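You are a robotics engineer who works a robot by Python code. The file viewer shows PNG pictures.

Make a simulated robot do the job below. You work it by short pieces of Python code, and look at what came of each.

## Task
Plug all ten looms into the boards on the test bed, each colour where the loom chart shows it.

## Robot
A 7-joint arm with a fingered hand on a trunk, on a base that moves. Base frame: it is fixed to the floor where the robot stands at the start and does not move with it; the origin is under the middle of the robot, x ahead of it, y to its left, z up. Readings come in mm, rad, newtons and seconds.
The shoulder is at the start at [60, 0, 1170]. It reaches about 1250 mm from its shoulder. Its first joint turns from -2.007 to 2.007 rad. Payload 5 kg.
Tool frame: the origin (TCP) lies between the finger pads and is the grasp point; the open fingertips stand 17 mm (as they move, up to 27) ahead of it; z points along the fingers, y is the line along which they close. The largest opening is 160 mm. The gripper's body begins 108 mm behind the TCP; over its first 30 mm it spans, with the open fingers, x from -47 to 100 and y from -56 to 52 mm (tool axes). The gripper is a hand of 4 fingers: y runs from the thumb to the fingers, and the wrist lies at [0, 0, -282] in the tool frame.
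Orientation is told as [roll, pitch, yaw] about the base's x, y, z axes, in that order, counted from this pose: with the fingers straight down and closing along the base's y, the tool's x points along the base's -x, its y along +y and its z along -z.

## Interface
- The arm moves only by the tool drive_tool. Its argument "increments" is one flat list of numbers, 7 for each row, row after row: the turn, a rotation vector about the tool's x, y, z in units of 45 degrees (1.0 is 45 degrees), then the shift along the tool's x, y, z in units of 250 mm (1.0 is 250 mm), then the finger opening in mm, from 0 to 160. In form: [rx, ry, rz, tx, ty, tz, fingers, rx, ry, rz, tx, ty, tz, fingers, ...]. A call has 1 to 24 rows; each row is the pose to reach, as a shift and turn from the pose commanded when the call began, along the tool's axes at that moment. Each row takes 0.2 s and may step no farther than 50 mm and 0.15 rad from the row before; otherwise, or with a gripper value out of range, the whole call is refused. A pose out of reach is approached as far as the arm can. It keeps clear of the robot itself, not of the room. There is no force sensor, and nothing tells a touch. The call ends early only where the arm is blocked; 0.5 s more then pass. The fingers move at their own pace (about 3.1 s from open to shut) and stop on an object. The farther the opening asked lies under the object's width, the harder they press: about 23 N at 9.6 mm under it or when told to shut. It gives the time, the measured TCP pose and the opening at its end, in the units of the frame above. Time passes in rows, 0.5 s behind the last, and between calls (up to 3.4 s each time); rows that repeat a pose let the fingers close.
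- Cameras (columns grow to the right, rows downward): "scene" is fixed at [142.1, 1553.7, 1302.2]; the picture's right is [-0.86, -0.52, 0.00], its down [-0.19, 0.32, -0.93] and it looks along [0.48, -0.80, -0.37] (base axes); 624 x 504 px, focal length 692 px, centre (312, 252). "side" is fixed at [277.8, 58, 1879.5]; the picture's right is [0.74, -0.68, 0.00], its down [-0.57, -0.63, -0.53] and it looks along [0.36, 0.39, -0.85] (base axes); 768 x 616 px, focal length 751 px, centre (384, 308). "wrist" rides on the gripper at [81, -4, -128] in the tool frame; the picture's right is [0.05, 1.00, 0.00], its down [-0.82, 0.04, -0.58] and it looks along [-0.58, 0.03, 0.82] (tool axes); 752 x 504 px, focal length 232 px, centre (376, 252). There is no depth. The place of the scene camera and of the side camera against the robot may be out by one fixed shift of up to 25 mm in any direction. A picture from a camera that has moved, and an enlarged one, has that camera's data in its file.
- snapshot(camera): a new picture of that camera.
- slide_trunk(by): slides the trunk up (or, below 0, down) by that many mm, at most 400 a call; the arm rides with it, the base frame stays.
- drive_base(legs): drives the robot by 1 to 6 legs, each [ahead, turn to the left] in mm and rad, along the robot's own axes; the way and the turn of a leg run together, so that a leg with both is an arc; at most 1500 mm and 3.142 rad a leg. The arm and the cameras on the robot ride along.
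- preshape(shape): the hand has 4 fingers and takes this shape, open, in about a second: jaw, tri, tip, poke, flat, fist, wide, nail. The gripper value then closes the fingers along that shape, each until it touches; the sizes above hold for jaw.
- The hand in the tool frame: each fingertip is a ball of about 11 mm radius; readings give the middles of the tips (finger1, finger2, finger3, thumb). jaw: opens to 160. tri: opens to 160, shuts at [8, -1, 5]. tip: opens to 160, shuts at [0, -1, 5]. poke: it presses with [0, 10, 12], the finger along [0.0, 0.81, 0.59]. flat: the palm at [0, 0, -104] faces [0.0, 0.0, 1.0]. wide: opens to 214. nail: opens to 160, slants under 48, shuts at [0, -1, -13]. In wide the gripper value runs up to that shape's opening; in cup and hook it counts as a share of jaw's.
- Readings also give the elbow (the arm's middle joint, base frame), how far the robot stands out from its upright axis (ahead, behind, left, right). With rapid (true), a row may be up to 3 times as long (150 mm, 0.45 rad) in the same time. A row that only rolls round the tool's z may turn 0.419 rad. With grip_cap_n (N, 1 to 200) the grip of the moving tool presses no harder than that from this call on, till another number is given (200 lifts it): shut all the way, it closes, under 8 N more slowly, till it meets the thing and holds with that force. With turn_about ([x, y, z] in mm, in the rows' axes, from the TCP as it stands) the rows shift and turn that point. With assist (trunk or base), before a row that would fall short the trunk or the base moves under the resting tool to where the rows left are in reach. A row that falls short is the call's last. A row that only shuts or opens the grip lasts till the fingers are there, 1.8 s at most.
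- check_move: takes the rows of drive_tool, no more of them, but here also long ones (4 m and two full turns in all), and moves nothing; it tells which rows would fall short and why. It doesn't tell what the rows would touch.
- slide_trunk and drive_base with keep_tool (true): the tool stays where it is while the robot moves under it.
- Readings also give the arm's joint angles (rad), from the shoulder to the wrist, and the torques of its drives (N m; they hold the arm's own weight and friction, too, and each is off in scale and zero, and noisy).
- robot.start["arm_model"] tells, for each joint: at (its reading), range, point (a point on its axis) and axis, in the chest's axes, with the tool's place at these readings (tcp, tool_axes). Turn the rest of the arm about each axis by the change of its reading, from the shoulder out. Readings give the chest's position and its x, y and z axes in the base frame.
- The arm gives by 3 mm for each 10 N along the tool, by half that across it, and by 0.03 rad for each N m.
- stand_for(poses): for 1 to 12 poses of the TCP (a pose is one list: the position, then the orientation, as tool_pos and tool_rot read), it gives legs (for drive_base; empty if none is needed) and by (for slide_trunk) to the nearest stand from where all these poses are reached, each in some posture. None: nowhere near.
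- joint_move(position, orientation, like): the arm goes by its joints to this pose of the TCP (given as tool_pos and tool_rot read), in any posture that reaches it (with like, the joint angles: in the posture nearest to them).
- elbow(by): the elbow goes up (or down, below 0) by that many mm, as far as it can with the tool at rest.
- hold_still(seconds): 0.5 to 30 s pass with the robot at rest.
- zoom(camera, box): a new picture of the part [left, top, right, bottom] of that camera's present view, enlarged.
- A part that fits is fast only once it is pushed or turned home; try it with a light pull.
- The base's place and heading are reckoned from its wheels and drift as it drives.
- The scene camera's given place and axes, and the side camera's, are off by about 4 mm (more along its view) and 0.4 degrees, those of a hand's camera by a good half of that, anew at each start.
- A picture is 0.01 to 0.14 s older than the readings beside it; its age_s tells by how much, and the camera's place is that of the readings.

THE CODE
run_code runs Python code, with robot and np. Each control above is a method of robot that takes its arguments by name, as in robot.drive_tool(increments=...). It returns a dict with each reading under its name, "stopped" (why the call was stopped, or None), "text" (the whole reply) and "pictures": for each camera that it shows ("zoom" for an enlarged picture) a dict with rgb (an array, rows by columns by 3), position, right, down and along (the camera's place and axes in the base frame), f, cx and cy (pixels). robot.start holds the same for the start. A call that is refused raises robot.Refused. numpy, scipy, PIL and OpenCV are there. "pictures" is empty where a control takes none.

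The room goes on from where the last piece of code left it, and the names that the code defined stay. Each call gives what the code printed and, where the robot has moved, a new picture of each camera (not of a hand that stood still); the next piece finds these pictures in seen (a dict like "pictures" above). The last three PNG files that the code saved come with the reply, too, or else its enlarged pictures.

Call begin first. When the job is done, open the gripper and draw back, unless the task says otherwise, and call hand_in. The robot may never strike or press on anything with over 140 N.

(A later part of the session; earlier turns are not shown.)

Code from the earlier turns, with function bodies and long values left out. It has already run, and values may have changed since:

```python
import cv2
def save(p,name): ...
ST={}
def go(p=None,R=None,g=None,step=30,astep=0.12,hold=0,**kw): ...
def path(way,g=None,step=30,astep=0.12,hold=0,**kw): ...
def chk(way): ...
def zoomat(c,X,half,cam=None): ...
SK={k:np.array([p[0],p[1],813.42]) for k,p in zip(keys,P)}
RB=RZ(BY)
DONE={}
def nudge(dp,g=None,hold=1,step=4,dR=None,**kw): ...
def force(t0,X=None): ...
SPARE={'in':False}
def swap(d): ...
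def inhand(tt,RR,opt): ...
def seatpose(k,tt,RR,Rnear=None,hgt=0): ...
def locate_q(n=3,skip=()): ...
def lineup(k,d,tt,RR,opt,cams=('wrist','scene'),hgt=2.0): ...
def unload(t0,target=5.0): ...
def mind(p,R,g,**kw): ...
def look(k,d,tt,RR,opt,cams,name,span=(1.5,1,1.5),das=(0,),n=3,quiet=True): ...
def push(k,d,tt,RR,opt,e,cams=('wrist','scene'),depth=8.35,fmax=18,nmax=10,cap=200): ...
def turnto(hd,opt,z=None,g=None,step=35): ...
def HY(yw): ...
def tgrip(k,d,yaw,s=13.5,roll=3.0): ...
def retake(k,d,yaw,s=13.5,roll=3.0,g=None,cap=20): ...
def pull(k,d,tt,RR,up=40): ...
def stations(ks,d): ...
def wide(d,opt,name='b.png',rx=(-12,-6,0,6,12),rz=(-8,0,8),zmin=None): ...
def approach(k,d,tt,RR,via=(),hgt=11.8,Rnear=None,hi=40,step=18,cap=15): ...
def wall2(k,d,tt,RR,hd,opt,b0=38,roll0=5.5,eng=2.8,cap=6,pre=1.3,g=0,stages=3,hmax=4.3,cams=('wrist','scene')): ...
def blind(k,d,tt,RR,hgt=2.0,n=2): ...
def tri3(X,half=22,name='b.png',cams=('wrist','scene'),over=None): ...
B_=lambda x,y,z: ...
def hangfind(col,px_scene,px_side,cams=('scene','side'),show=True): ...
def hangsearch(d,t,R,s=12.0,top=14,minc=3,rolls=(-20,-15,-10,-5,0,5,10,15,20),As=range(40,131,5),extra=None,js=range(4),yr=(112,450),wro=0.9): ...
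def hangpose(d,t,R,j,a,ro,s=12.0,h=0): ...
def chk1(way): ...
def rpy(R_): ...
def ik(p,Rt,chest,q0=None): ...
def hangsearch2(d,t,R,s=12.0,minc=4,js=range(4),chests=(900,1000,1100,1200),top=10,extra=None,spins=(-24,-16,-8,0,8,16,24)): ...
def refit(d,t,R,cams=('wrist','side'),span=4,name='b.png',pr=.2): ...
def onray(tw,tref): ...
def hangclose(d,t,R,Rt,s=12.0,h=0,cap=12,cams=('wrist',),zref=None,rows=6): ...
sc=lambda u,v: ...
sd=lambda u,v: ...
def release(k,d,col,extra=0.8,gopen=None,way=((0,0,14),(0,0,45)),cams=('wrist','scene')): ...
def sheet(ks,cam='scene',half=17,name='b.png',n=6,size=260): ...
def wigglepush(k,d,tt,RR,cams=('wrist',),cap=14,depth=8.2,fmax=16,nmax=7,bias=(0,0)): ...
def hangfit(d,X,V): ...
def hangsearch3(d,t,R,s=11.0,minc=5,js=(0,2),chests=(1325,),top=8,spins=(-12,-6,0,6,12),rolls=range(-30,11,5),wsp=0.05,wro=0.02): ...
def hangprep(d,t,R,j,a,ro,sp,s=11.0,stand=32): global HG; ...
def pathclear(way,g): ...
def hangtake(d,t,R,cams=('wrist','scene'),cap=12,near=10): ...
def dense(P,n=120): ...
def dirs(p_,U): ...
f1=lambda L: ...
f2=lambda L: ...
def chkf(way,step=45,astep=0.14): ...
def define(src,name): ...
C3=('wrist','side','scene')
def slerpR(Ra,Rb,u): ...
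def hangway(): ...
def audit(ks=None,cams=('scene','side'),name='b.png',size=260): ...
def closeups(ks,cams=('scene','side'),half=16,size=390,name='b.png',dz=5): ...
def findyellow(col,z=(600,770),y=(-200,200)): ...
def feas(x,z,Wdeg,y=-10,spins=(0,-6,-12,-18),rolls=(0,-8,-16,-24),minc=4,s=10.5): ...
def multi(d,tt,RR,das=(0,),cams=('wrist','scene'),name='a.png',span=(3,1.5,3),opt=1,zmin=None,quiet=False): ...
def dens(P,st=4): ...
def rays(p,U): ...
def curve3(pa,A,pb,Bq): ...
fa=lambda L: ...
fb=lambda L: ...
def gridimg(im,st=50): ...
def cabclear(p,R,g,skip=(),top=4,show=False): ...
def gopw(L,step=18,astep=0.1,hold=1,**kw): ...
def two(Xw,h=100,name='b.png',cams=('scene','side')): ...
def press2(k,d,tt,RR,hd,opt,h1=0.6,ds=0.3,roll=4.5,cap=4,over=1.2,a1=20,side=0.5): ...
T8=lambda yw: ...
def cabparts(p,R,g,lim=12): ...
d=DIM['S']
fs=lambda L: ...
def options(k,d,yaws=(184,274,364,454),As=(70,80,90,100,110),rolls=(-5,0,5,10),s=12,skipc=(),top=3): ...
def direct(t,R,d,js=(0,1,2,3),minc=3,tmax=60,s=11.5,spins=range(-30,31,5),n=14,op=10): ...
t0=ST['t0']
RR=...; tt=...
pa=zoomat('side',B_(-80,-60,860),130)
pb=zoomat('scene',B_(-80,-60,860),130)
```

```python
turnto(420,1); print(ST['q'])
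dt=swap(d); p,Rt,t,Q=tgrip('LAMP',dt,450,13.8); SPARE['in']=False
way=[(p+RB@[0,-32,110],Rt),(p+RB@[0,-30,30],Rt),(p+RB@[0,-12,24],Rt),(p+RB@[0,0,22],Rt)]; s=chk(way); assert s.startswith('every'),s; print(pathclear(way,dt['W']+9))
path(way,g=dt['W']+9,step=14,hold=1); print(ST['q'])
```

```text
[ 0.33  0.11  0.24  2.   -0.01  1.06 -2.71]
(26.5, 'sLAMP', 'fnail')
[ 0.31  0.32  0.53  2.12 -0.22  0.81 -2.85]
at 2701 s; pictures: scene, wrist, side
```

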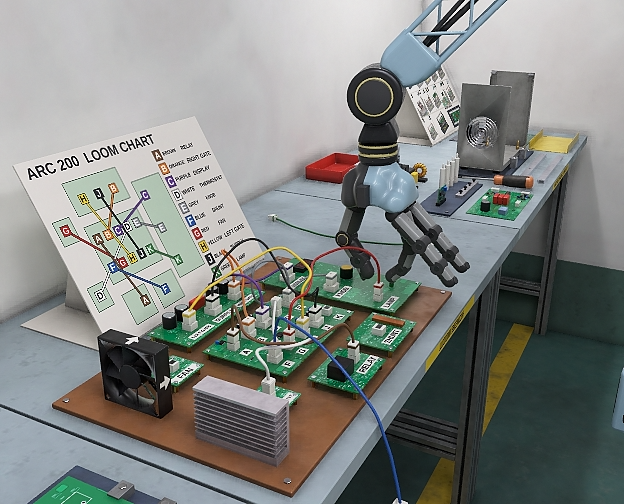

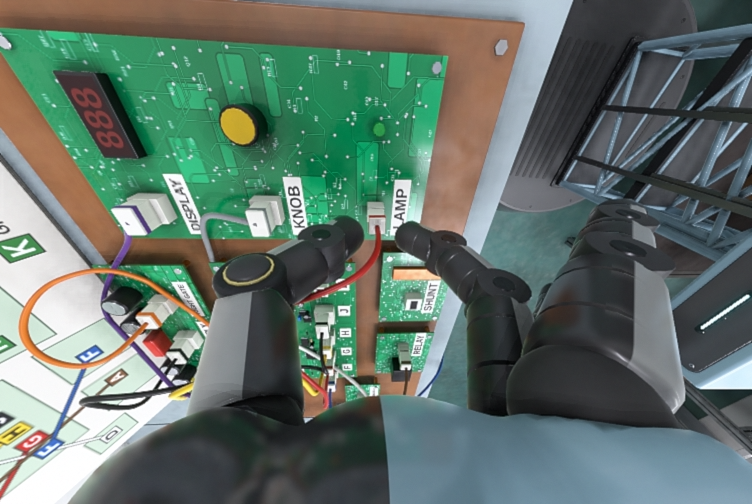

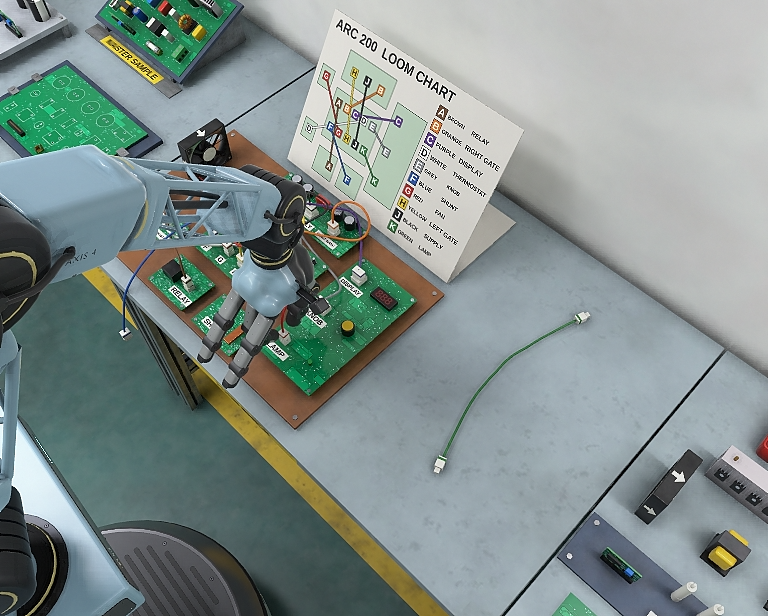

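```python
tt,RR=retake('LAMP',dt,450,s=14.0,cap=15)
tt,RR=pull('LAMP',dt,tt,RR); nudge([0,0,0],g=4,hold=1); print(ST['r']['grip_width'],ST['r']['fingertips'])
```

```text
offset [ 0.01 -0.16 -0.05]
closed 4.9
pull F -1 g 5.0
bed [-119.84 -162.96  855.89] n [ 0.05 -0.02 -1.  ] [0.87, 0.67] a=91.2 pinch [-13.    -1.26  -0.36] y [-0.1   0.99  0.  ] g 5.0
4.5 [[29.8, 99.0, 3.2], [0.1, 14.8, 7.2], [-30.3, 99.0, 3.5], [0.3, -15.9, 5.2]]
at 2711 s; pictures: scene, wrist, side, b.png
```

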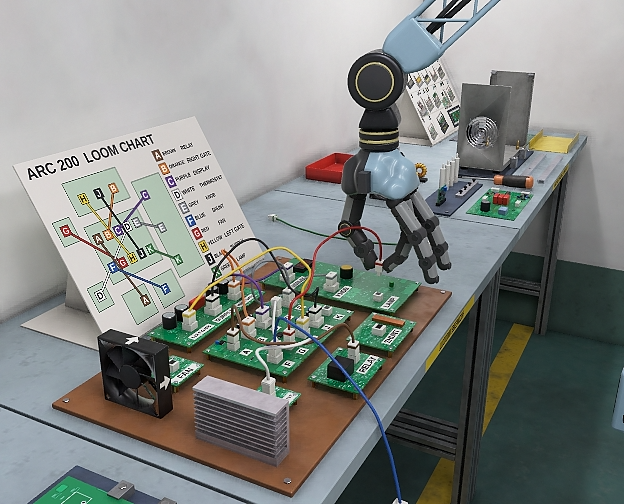

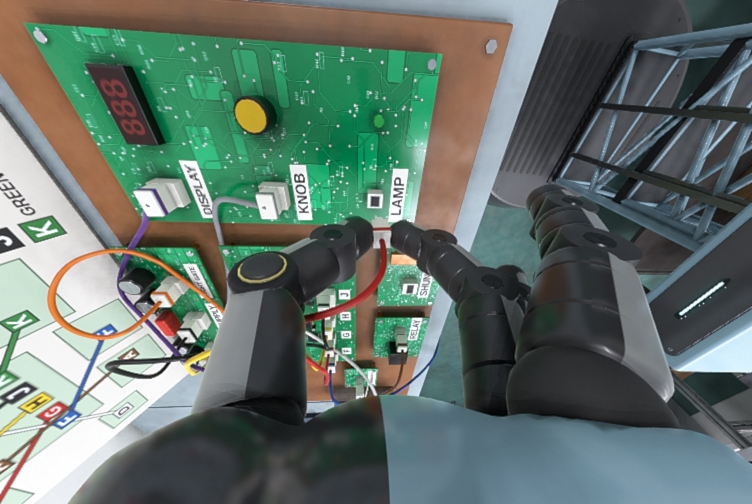

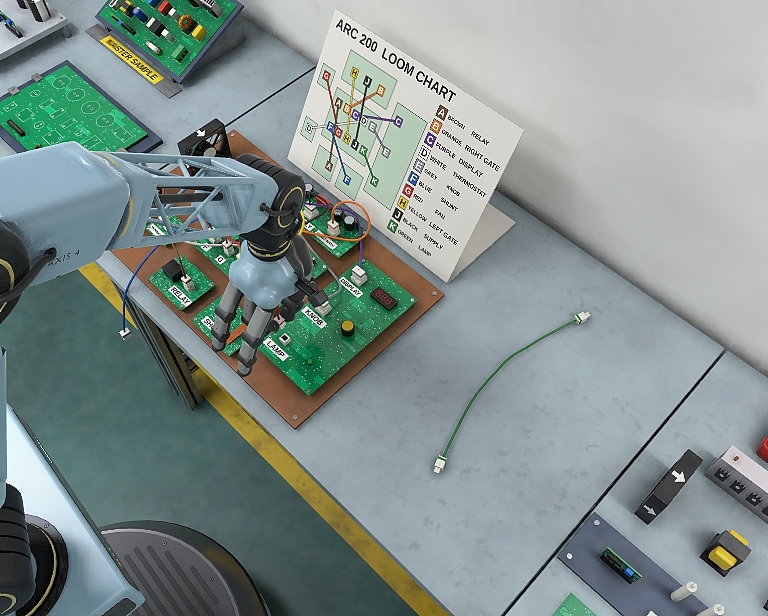

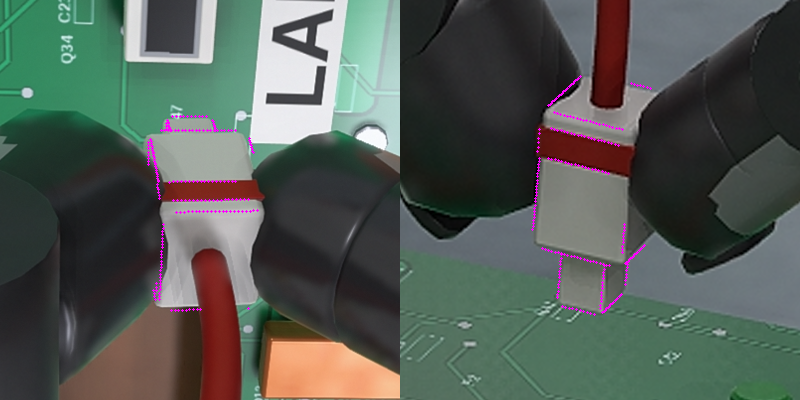

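```python
way=[(B_(-140,-135,930),HY(445)),(B_(-165,-50,995),HY(415)),(B_(-178,40,1015),HY(365))]; s=chk(way); assert s.startswith('every'),s
path(way,step=18,astep=0.11,hold=1); print(ST['r']['grip_width'],ST['q'])
a=zoomat('scene',B_(-110,40,930),170)['rgb']
way=[(B_(-145,115,1020),HY(320)),(B_(-70,150,1020),HY(285)),(B_(10,155,995),HY(274))]; s=chk(way); assert s.startswith('every'),s
path(way,step=18,astep=0.11,hold=2); print(ST['r']['grip_width'],ST['q'])
save(np.hstack([a,zoomat('scene',B_(-30,90,920),170)['rgb']]),'b.png')
```

```text
3.8 [ 0.04  0.07  0.62  2.   -0.01  1.06 -1.08]
3.8 [-0.32  0.52  0.41  1.45 -0.24  1.19  0.68]
at 2719 s; pictures: scene, wrist, side, b.png
```

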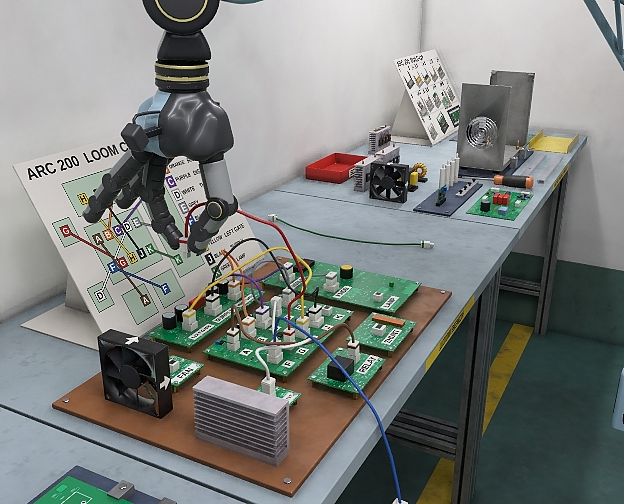

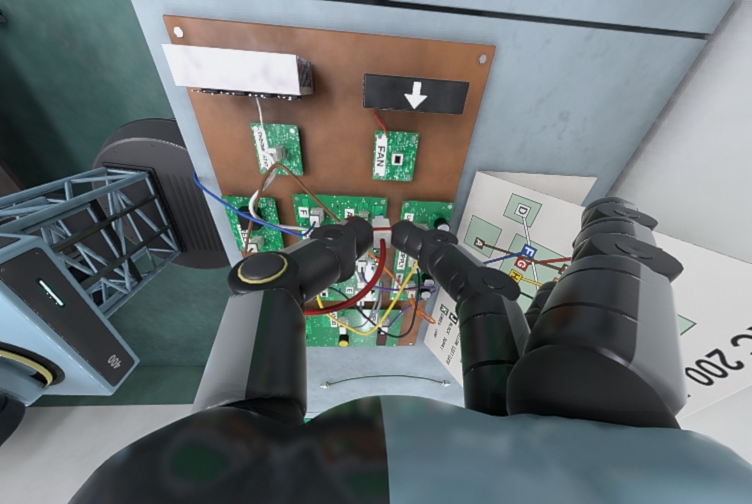

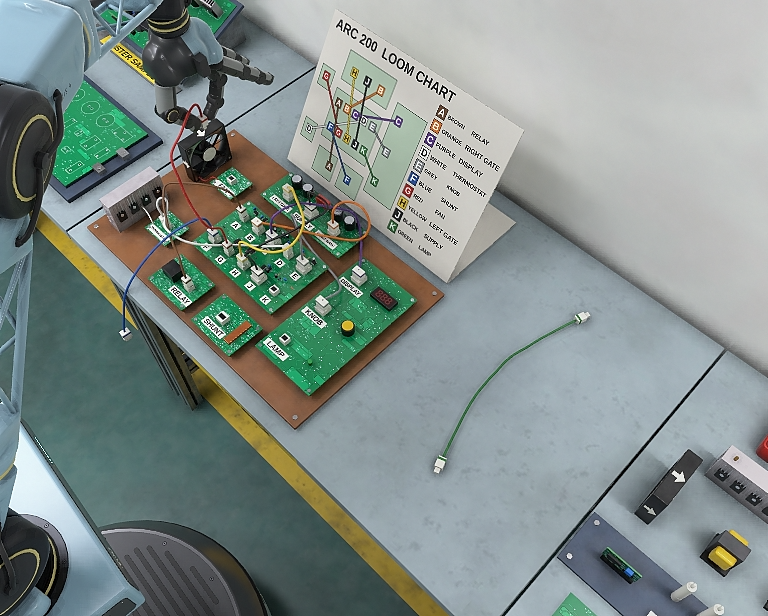

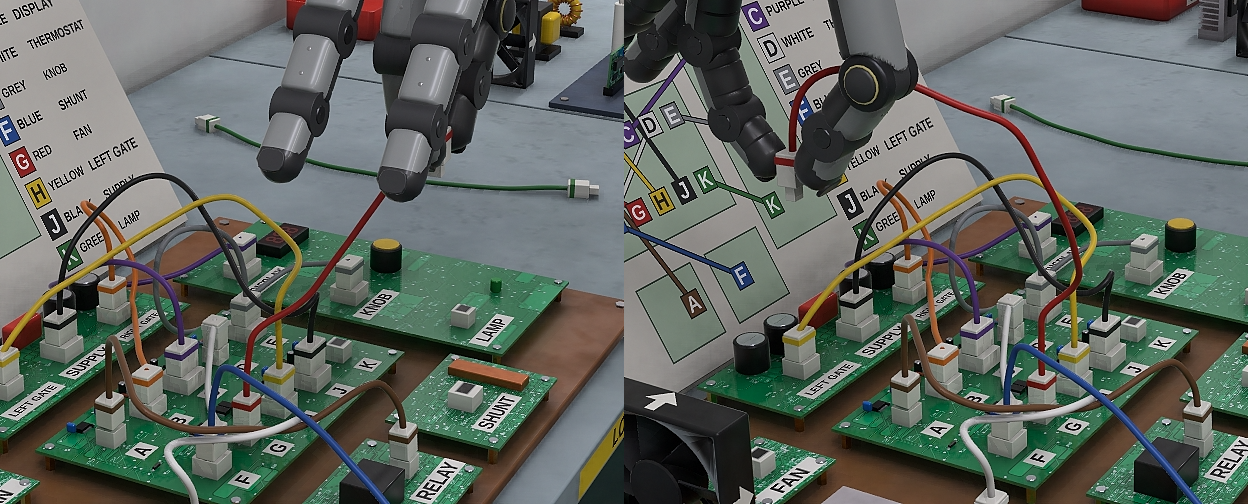

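```python
print(ST['r']['fingertips'])
nudge([0,0,0],g=0,hold=3,grip_cap_n=14); print(ST['r']['grip_width'],ST['r']['fingertips'])
go(B_(38,163,930),HY(274),step=12,hold=2); locate_q()
multi(dt,tt,RR,das=(-8,-4,0,4,8),cams=('wrist','scene'),name=None,span=(2.5,2,2.5),opt=1,quiet=True)
tt,RR=wide(dt,1,'b.png',rx=(-6,0,6),rz=(-6,0,6)); print(ST['r']['grip_width'],inhand(tt,RR,1))
```

```text
[[30.1, 121.8, -12.9], [-0.3, 15.6, 7.1], [-29.2, 124.0, -14.2], [0.3, -15.9, 5.2]]
3.9 [[29.8, 96.2, 4.2], [0.1, 15.2, 6.9], [-30.0, 100.7, 2.5], [0.5, -14.6, 4.4]]
[(-0.1, [0.91, 0.7]), (-0.0, [0.91, 0.68]), (-0.0, [0.92, 0.7]), (0.0, [0.92, 0.72]), (4.4, [0.82, 0.15])]
a 93 s 13.6 h -0.7 y [-0.1   0.99  0.01] [0.92, 0.72]
3.9 (np.float64(92.5104132075756), array([-13.61,  -1.87,  -0.68]))
at 2723 s; pictures: scene, wrist, side, b.png
```

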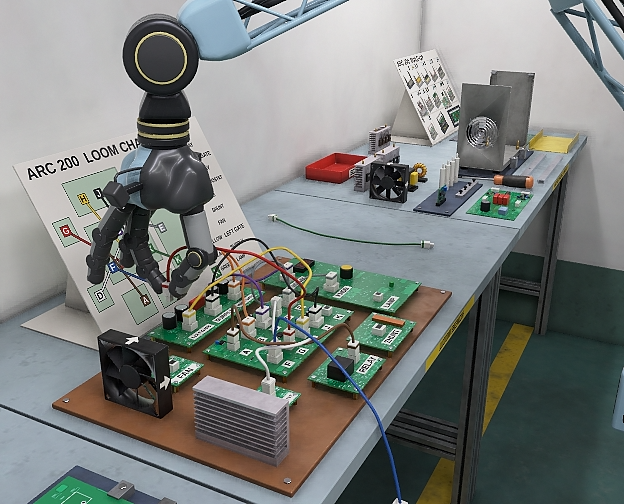

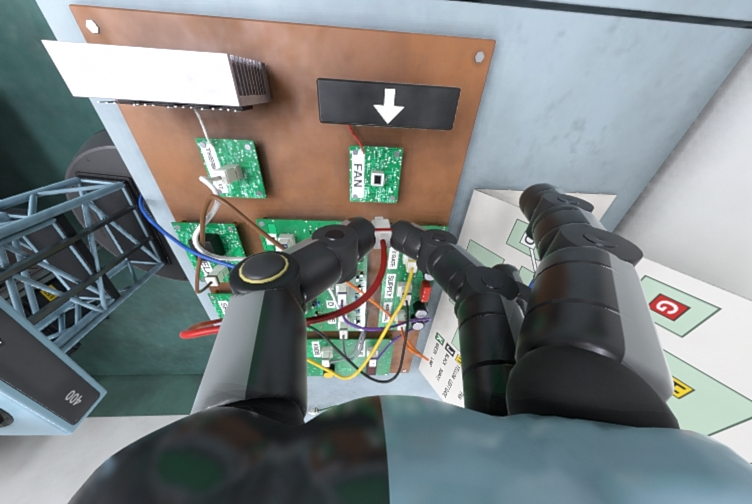

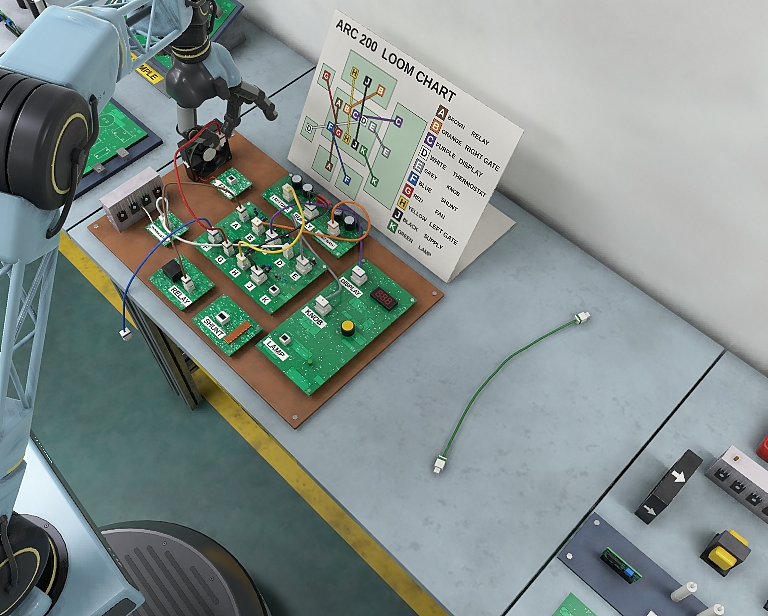

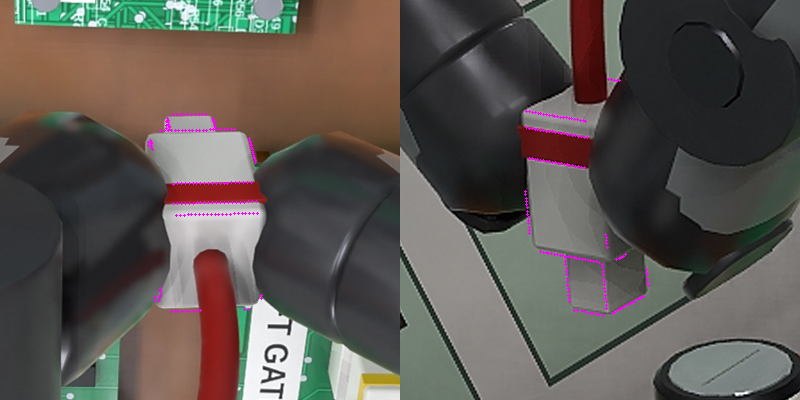

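```python
pe,Re=seatpose('FAN',tt,RR,Rnear=HY(274),hgt=0); SPARE['in']=True; cabclear(pe,Re,8,show=True,skip=('red',))
approach('FAN',dt,tt,RR,Rnear=HY(274),hgt=13,hi=25,cap=15,step=10)
tt,RR,e=lineup('FAN',dt,tt,RR,1,cams=C3)
save(np.hstack([cv2.resize(zoomat(c_,B_(-20,110,870),130)['rgb'],(780,630)) for c_ in ('scene','side')]),'b.png')
```

```text
[(22.9, 'brown', 'tprox', (-48, 142, 886)), (62.3, 'white', 'tprox', (-98, 166, 869)), (76.0, 'yellow', 'sp-30', (90, 57, 832)), (81.0, 'blue', 'tprox', (-69, 83, 869))]
seat clear [(8.5, 'fanb', 'tnail'), (11.2, 'fanb', 'fnail'), (20.0, 'fan', 'spp30'), (23.2, 'bed', 'tnail')]
nose [-1.18  0.06  5.02] turn [-0.6  0.5  0.6] [0.9, 0.94, 0.6] a 92 s 13.4 h -0.5 g 3.2 fix 0
nose [0.27 0.37 2.29] turn [-0.5 -0.2  0.4] [0.94, 0.86, 0.34] a 92 s 13.5 h -0.5 g 3.2 fix 0
Traceback (most recent call last):
  File "code488", line 3, in <module>
    tt,RR,e=lineup('FAN',dt,tt,RR,1,cams=C3)
            ~~~~~~^^^^^^^^^^^^^^^^^^^^^^^^^^
  File "code61", line 22, in lineup
    assert min(ST['fq'])>0.45
           ^^^^^^^^^^^^^^^^^^
AssertionError
at 2726 s; pictures: scene, wrist, side, a.png
```

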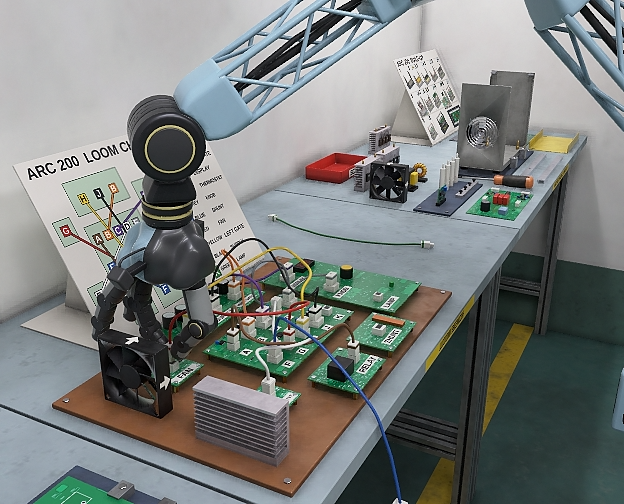

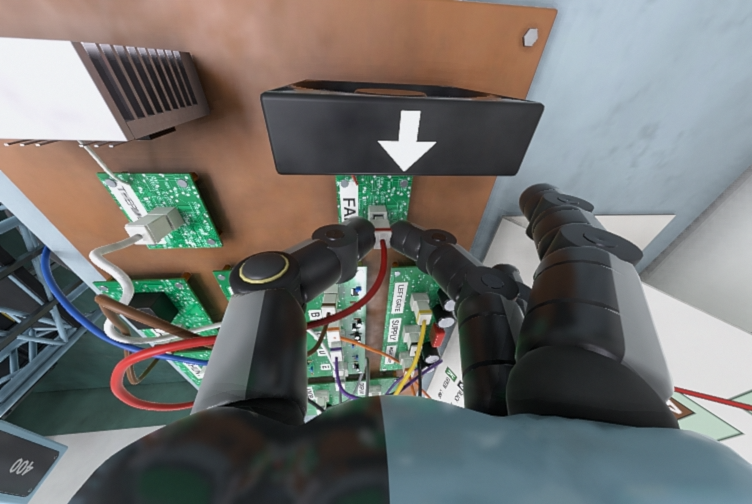

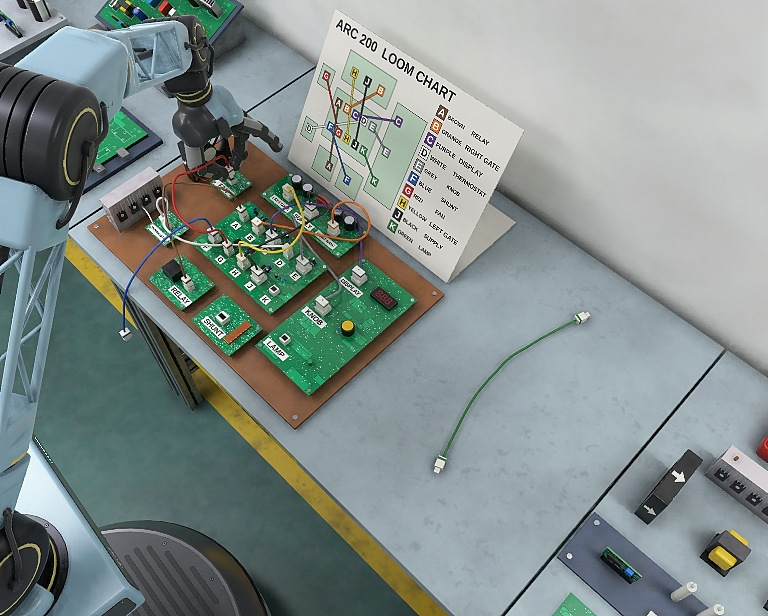

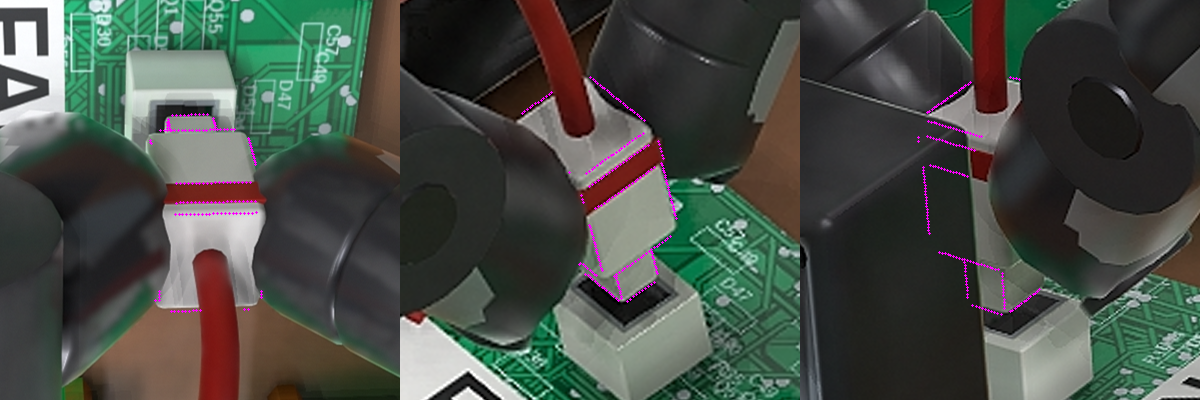

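```python
_look0=look; IGN=set()
def look(k,d,tt,RR,opt,cams,name,**kw):
    o=_look0(k,d,tt,RR,opt,cams,name,**kw); ST['fq']=[max(q,0.5) if c in IGN else q for q,c in zip(ST['fq'],cams)]; return o
IGN={'scene'}
tt,RR,e=lineup('FAN',dt,tt,RR,1,cams=C3)
assert np.abs(e[:2]).max()<0.6
tt,RR,e=push('FAN',dt,tt,RR,1,e,cams=C3,cap=18,fmax=15)
```

```text
nose [0.25 0.34 2.29] turn [-0.6 -0.5  0.6] [0.94, 0.81, 0.31] a 92 s 13.6 h -0.6 g 3.2 fix 0
nose [ 0.28  0.19 -0.42] turn [-1.3 -0.2  0.3] [0.98, 0.97, 0.26] a 92 s 13.0 h -0.4 g 3.8 fix 0
    F [ 1. -1.  1.] cmd 3.0
nose [ 0.18  0.1  -1.63] turn [-0.5 -1.5  0.3] [0.94, 0.94, 0.33] a 92 s 13.0 h -0.4 g 3.8 fix 0
    F [ 2. -0.  3.] cmd 5.2
nose [ 0.16 -0.   -2.58] turn [ 0.4 -2.3  0.5] [0.94, 0.92, 0.27] a 93 s 12.8 h -0.4 g 3.9 fix 0
    F [2. 0. 7.] cmd 7.4
nose [ 0.34  0.17 -3.84] turn [-0.  -2.1  0.5] [0.76, 0.89, 0.25] a 93 s 12.4 h -0.3 g 3.8 fix 0
    F [0. 0. 8.] cmd 10.4
nose [ 0.35  0.13 -8.03] turn [ 0.2 -1.6  0.6] [0.87, 0.91, 0.34] a 93 s 12.1 h -0.1 g 3.8 fix 0
    F [0. 0. 8.] cmd 13.4
nose [ 0.38  0.3  -8.36] turn [ 0.1 -1.4  0.9] [0.83, 0.93, 0.34] a 93 s 11.9 h -0.2 g 4.2 fix 0
    F [ 1. -1. 12.] cmd 16.4
at 2730 s; pictures: scene, wrist, side, a.png, b.png
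```

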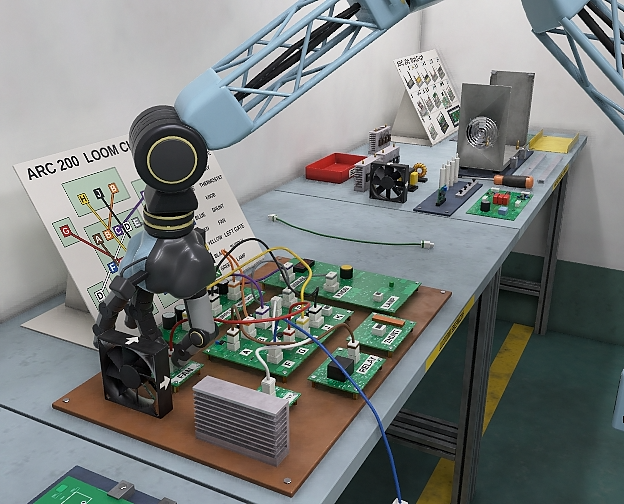

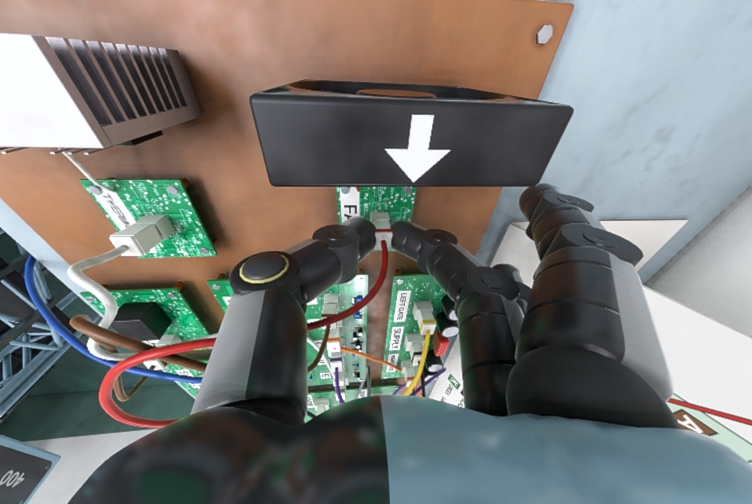

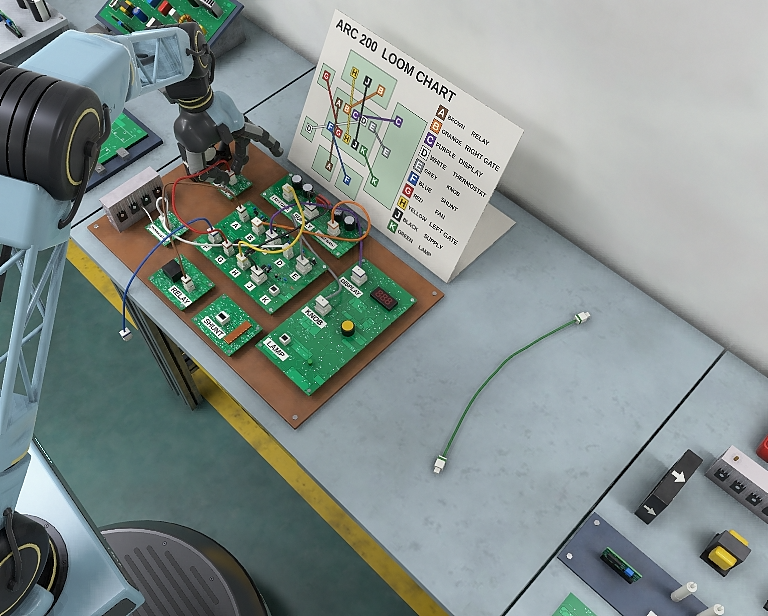

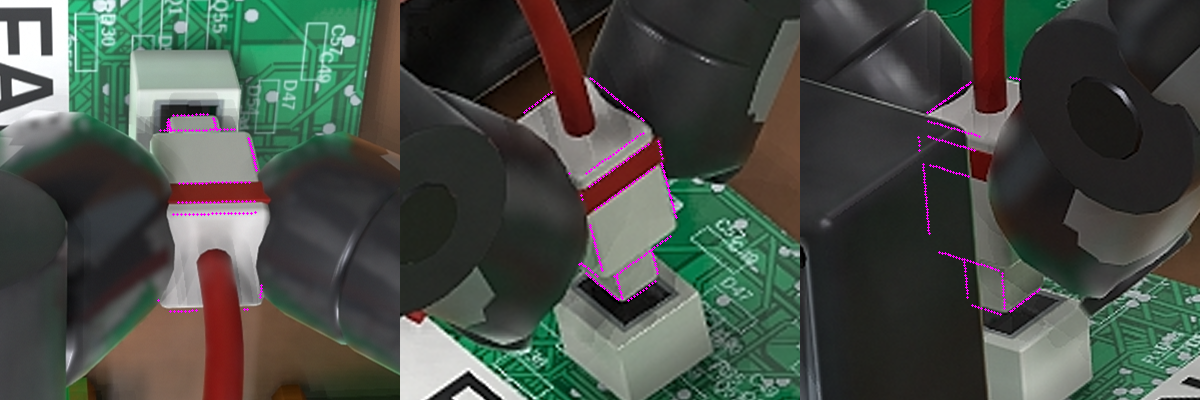

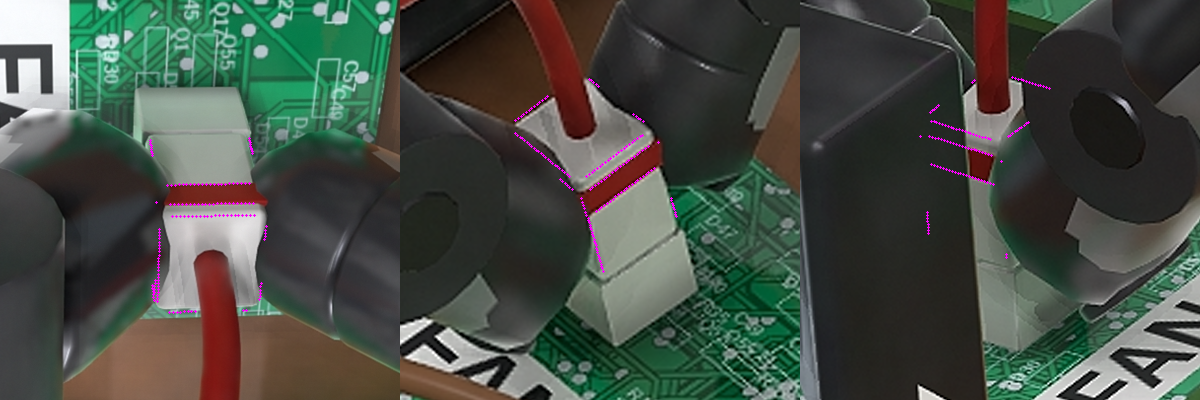

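```python
IGN=set()
nudge([0,0,-0.8],step=1.5,hold=1); print((force(ST['t0'])@RB).round(0),'unload',unload(ST['t0'],target=3).round(0))
nudge([0,0,0],g=dt['W']+6,hold=3,grip_cap_n=200); SPARE['in']=False; DONE['FAN']='red'; P0=ST['p'].copy(); Rr=ST['R']
print(mind(P0+RB@[0,8,26.],Rr,17.5))
path([(P0+RB@[0,2,12.],Rr),(P0+RB@[0,8,26.],Rr)],step=4,hold=1)
save(np.hstack([cv2.resize(zoomat(c_,B_(0,130,870),100)['rgb'],(780,630)) for c_ in ('scene','side')]),'b.png')
```

```text
[ 0. -1. 11.] unload [ 1. -0.  5.]
(10.2, 'pFAN', 'ttip')
at 2735 s; pictures: scene, wrist, side, b.png
```

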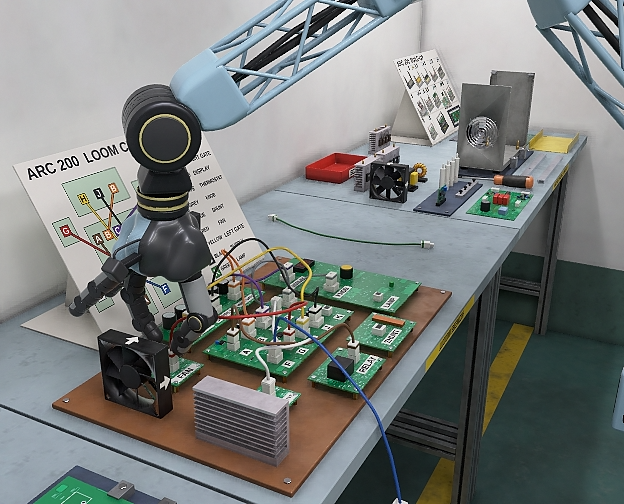

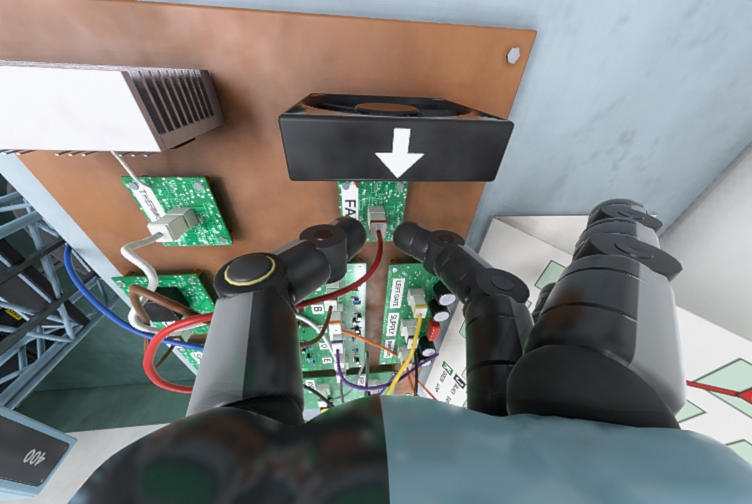

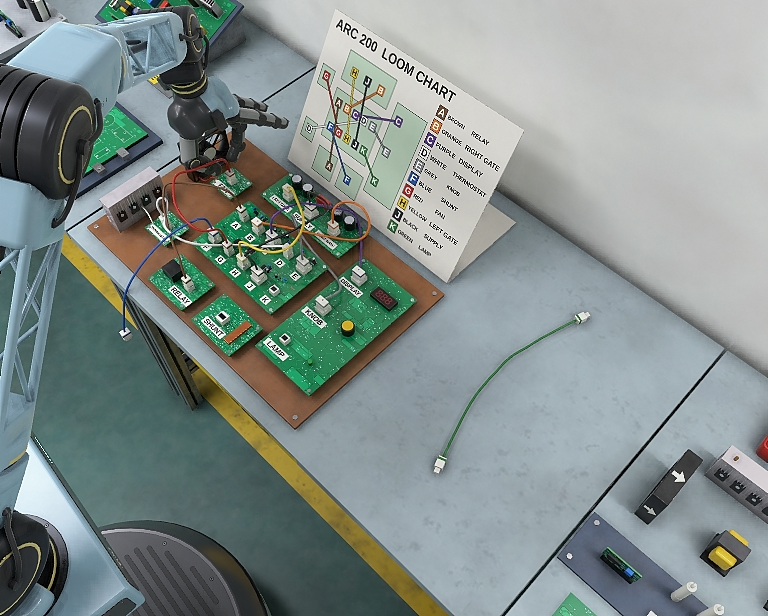

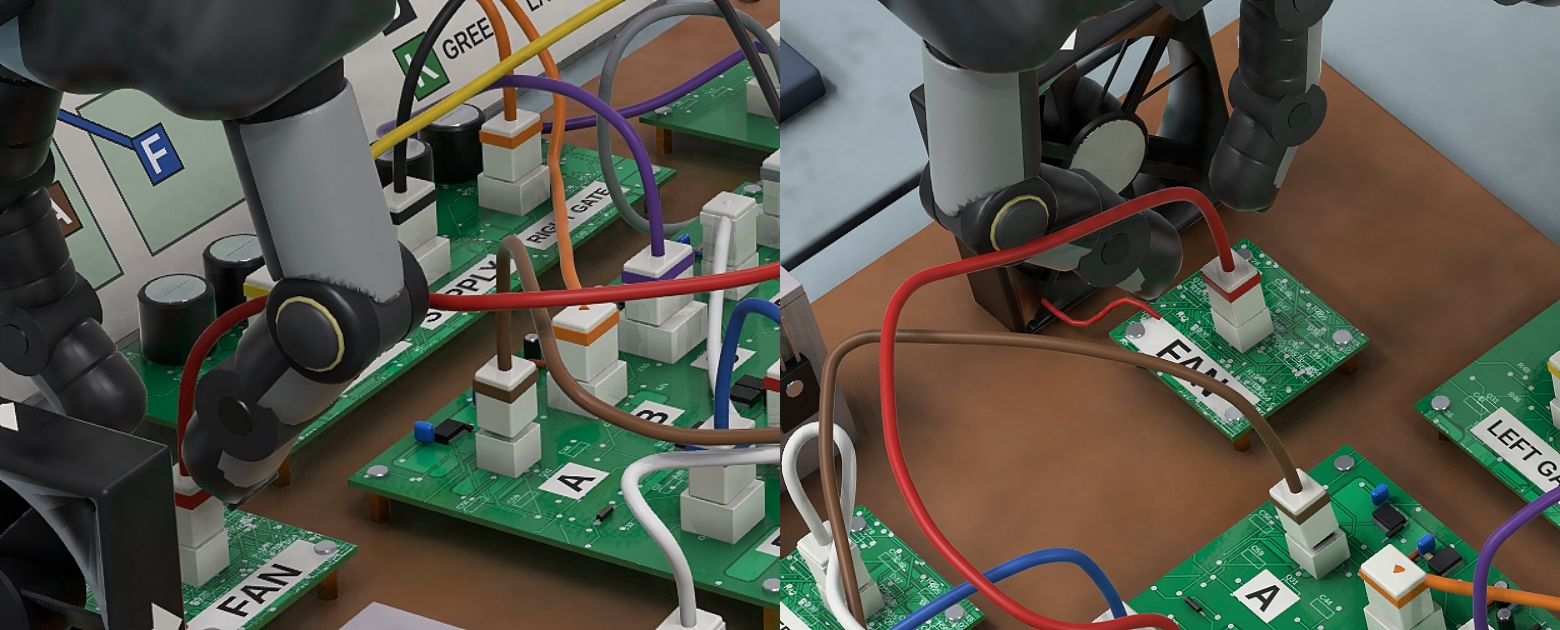

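```python
path([(P0+RB@[0,11,45.],Rr),(P0+RB@[0,12,90.],Rr),(P0+RB@[0,12,170.],Rr)],step=9,hold=0)
go(B_(0,0,1020),HY(250),step=30); go(B_(-90,-330,1000),HY(200),step=32,hold=1); print(ST['q'])
AU=audit(['FAN','F','G','A','RELAY','THERMO'],cams=('side','scene'))
pa=zoomat('side',B_(-90,100,850),190); pb=zoomat('scene',B_(-90,100,850),190)
save(np.hstack([gridimg(pa['rgb']),np.vstack([gridimg(pb['rgb']),np.zeros((112,624,3),np.uint8)])]),'a.png')
```

```text
[ 0.12  0.15 -0.03  1.92 -0.03  1.04  1.08]
FAN      red     [-0.27  0.05 -0.39] [0.  0.1 0.7] [0.86, 0.62]
F        blue    [ 0.09 -0.17 -0.15] [-0.2 -0.5  0.7] [0.37, 0.51]
G        red     [ 0.13 -0.18 -0.34] [-0.2 -0.6 -1.1] [0.18, 0.95]
A        brown   [ 0.38 -0.79  0.43] [-3.  -2.6 -0.6] [0.42, 0.72]
RELAY    brown   [-0.15  0.05 -0.97] [-0.6  3.8  1. ] [0.57, 0.64]
THERMO   white   [-0.37  0.61  0.59] [ 0.  -0.4  1. ] [0.53, 0.48]
at 2744 s; pictures: scene, wrist, side, b.png, a.png
```

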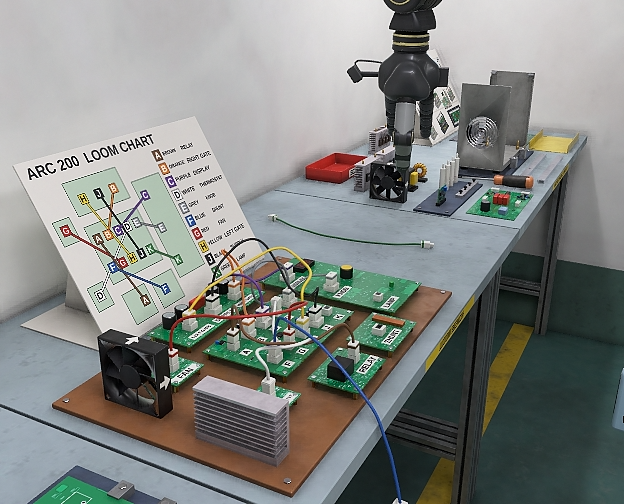

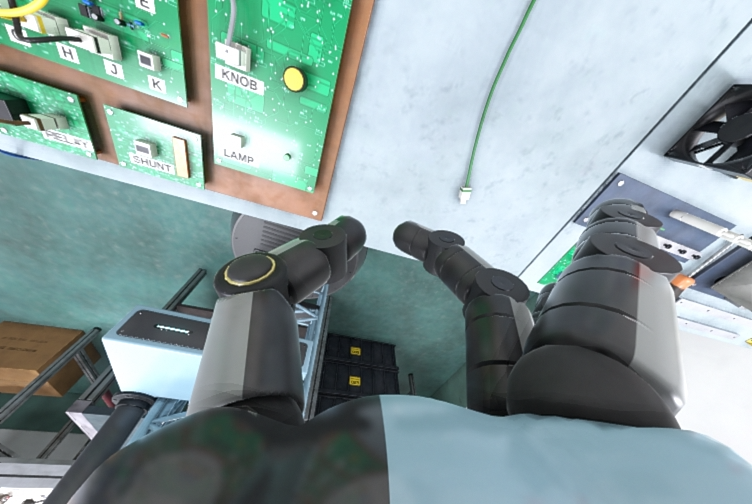

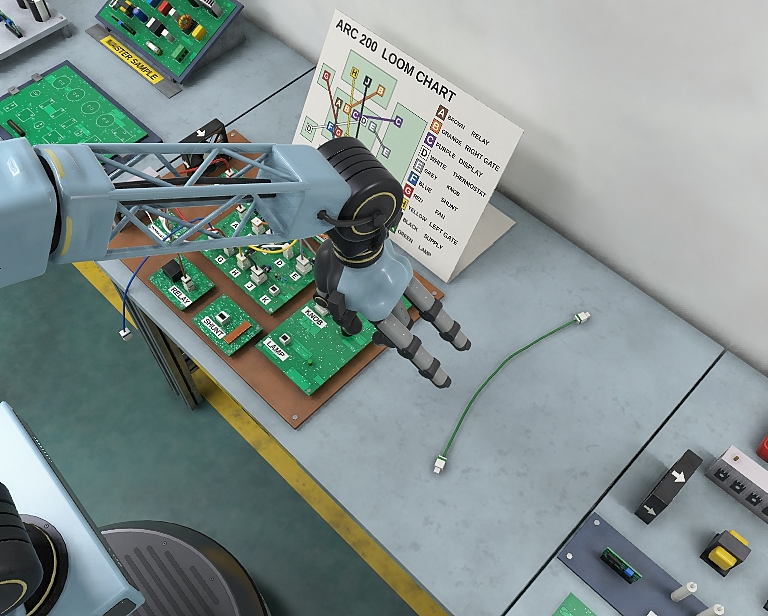

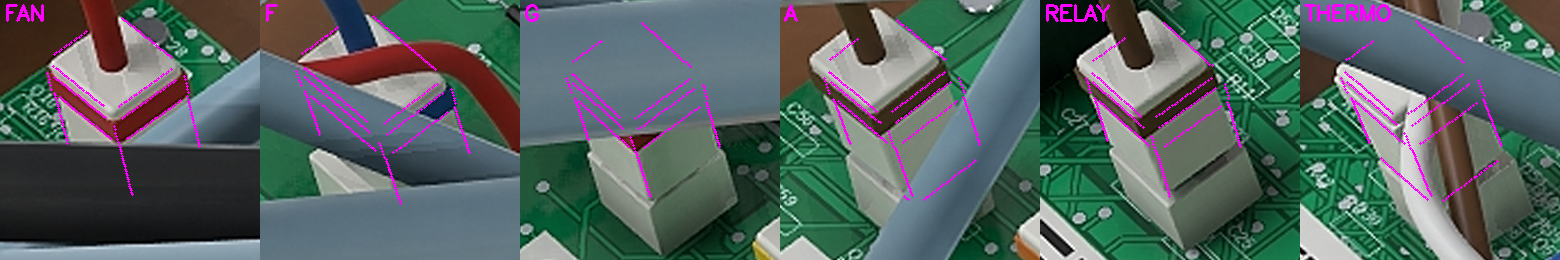

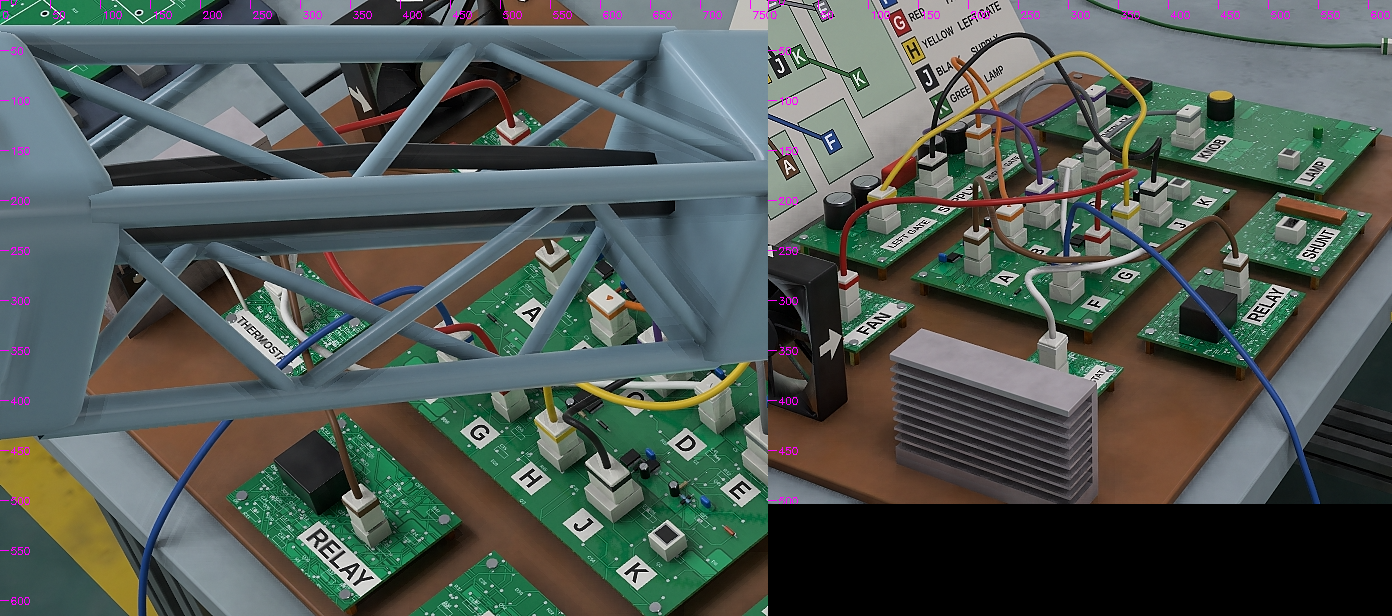

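```python
path([(B_(-40,-100,1040),HY(240)),(B_(0,190,1050),HY(274))],step=32,hold=1); print(ST['q'])
AU=audit(['F','G','A','RELAY','THERMO','D'],cams=('side','scene'))
pa=zoomat('side',B_(-90,100,850),170); pb=zoomat('scene',B_(-90,100,850),170)
save(gridimg(pa['rgb']),'a.png'); save(gridimg(pb['rgb']),'c.png')
```

```text
[-0.4   0.51  0.39  1.32 -0.23  1.32  0.72]
F        blue    [-0.05 -0.08 -0.13] [-0.  -0.5  1.2] [0.83, 0.48]
G        red     [ 0.02  0.03 -0.24] [ 0.  -0.4  0.1] [0.89, 0.93]
A        brown   [-0.26  0.11  1.25] [-3.8 -2.5 -1.1] [0.56, 0.8]
RELAY    brown   [-0.15 -0.   -0.95] [-0.7  3.7  1.2] [0.55, 0.68]
THERMO   white   [-0.36  0.66  0.65] [-0.  -1.   0.7] [0.5, 0.52]
D        white   [ 0.1  -0.02 -0.23] [ 0.4 -0.   0.1] [0.53, 0.71]
at 2748 s; pictures: scene, wrist, side, b.png, a.png, c.png
```

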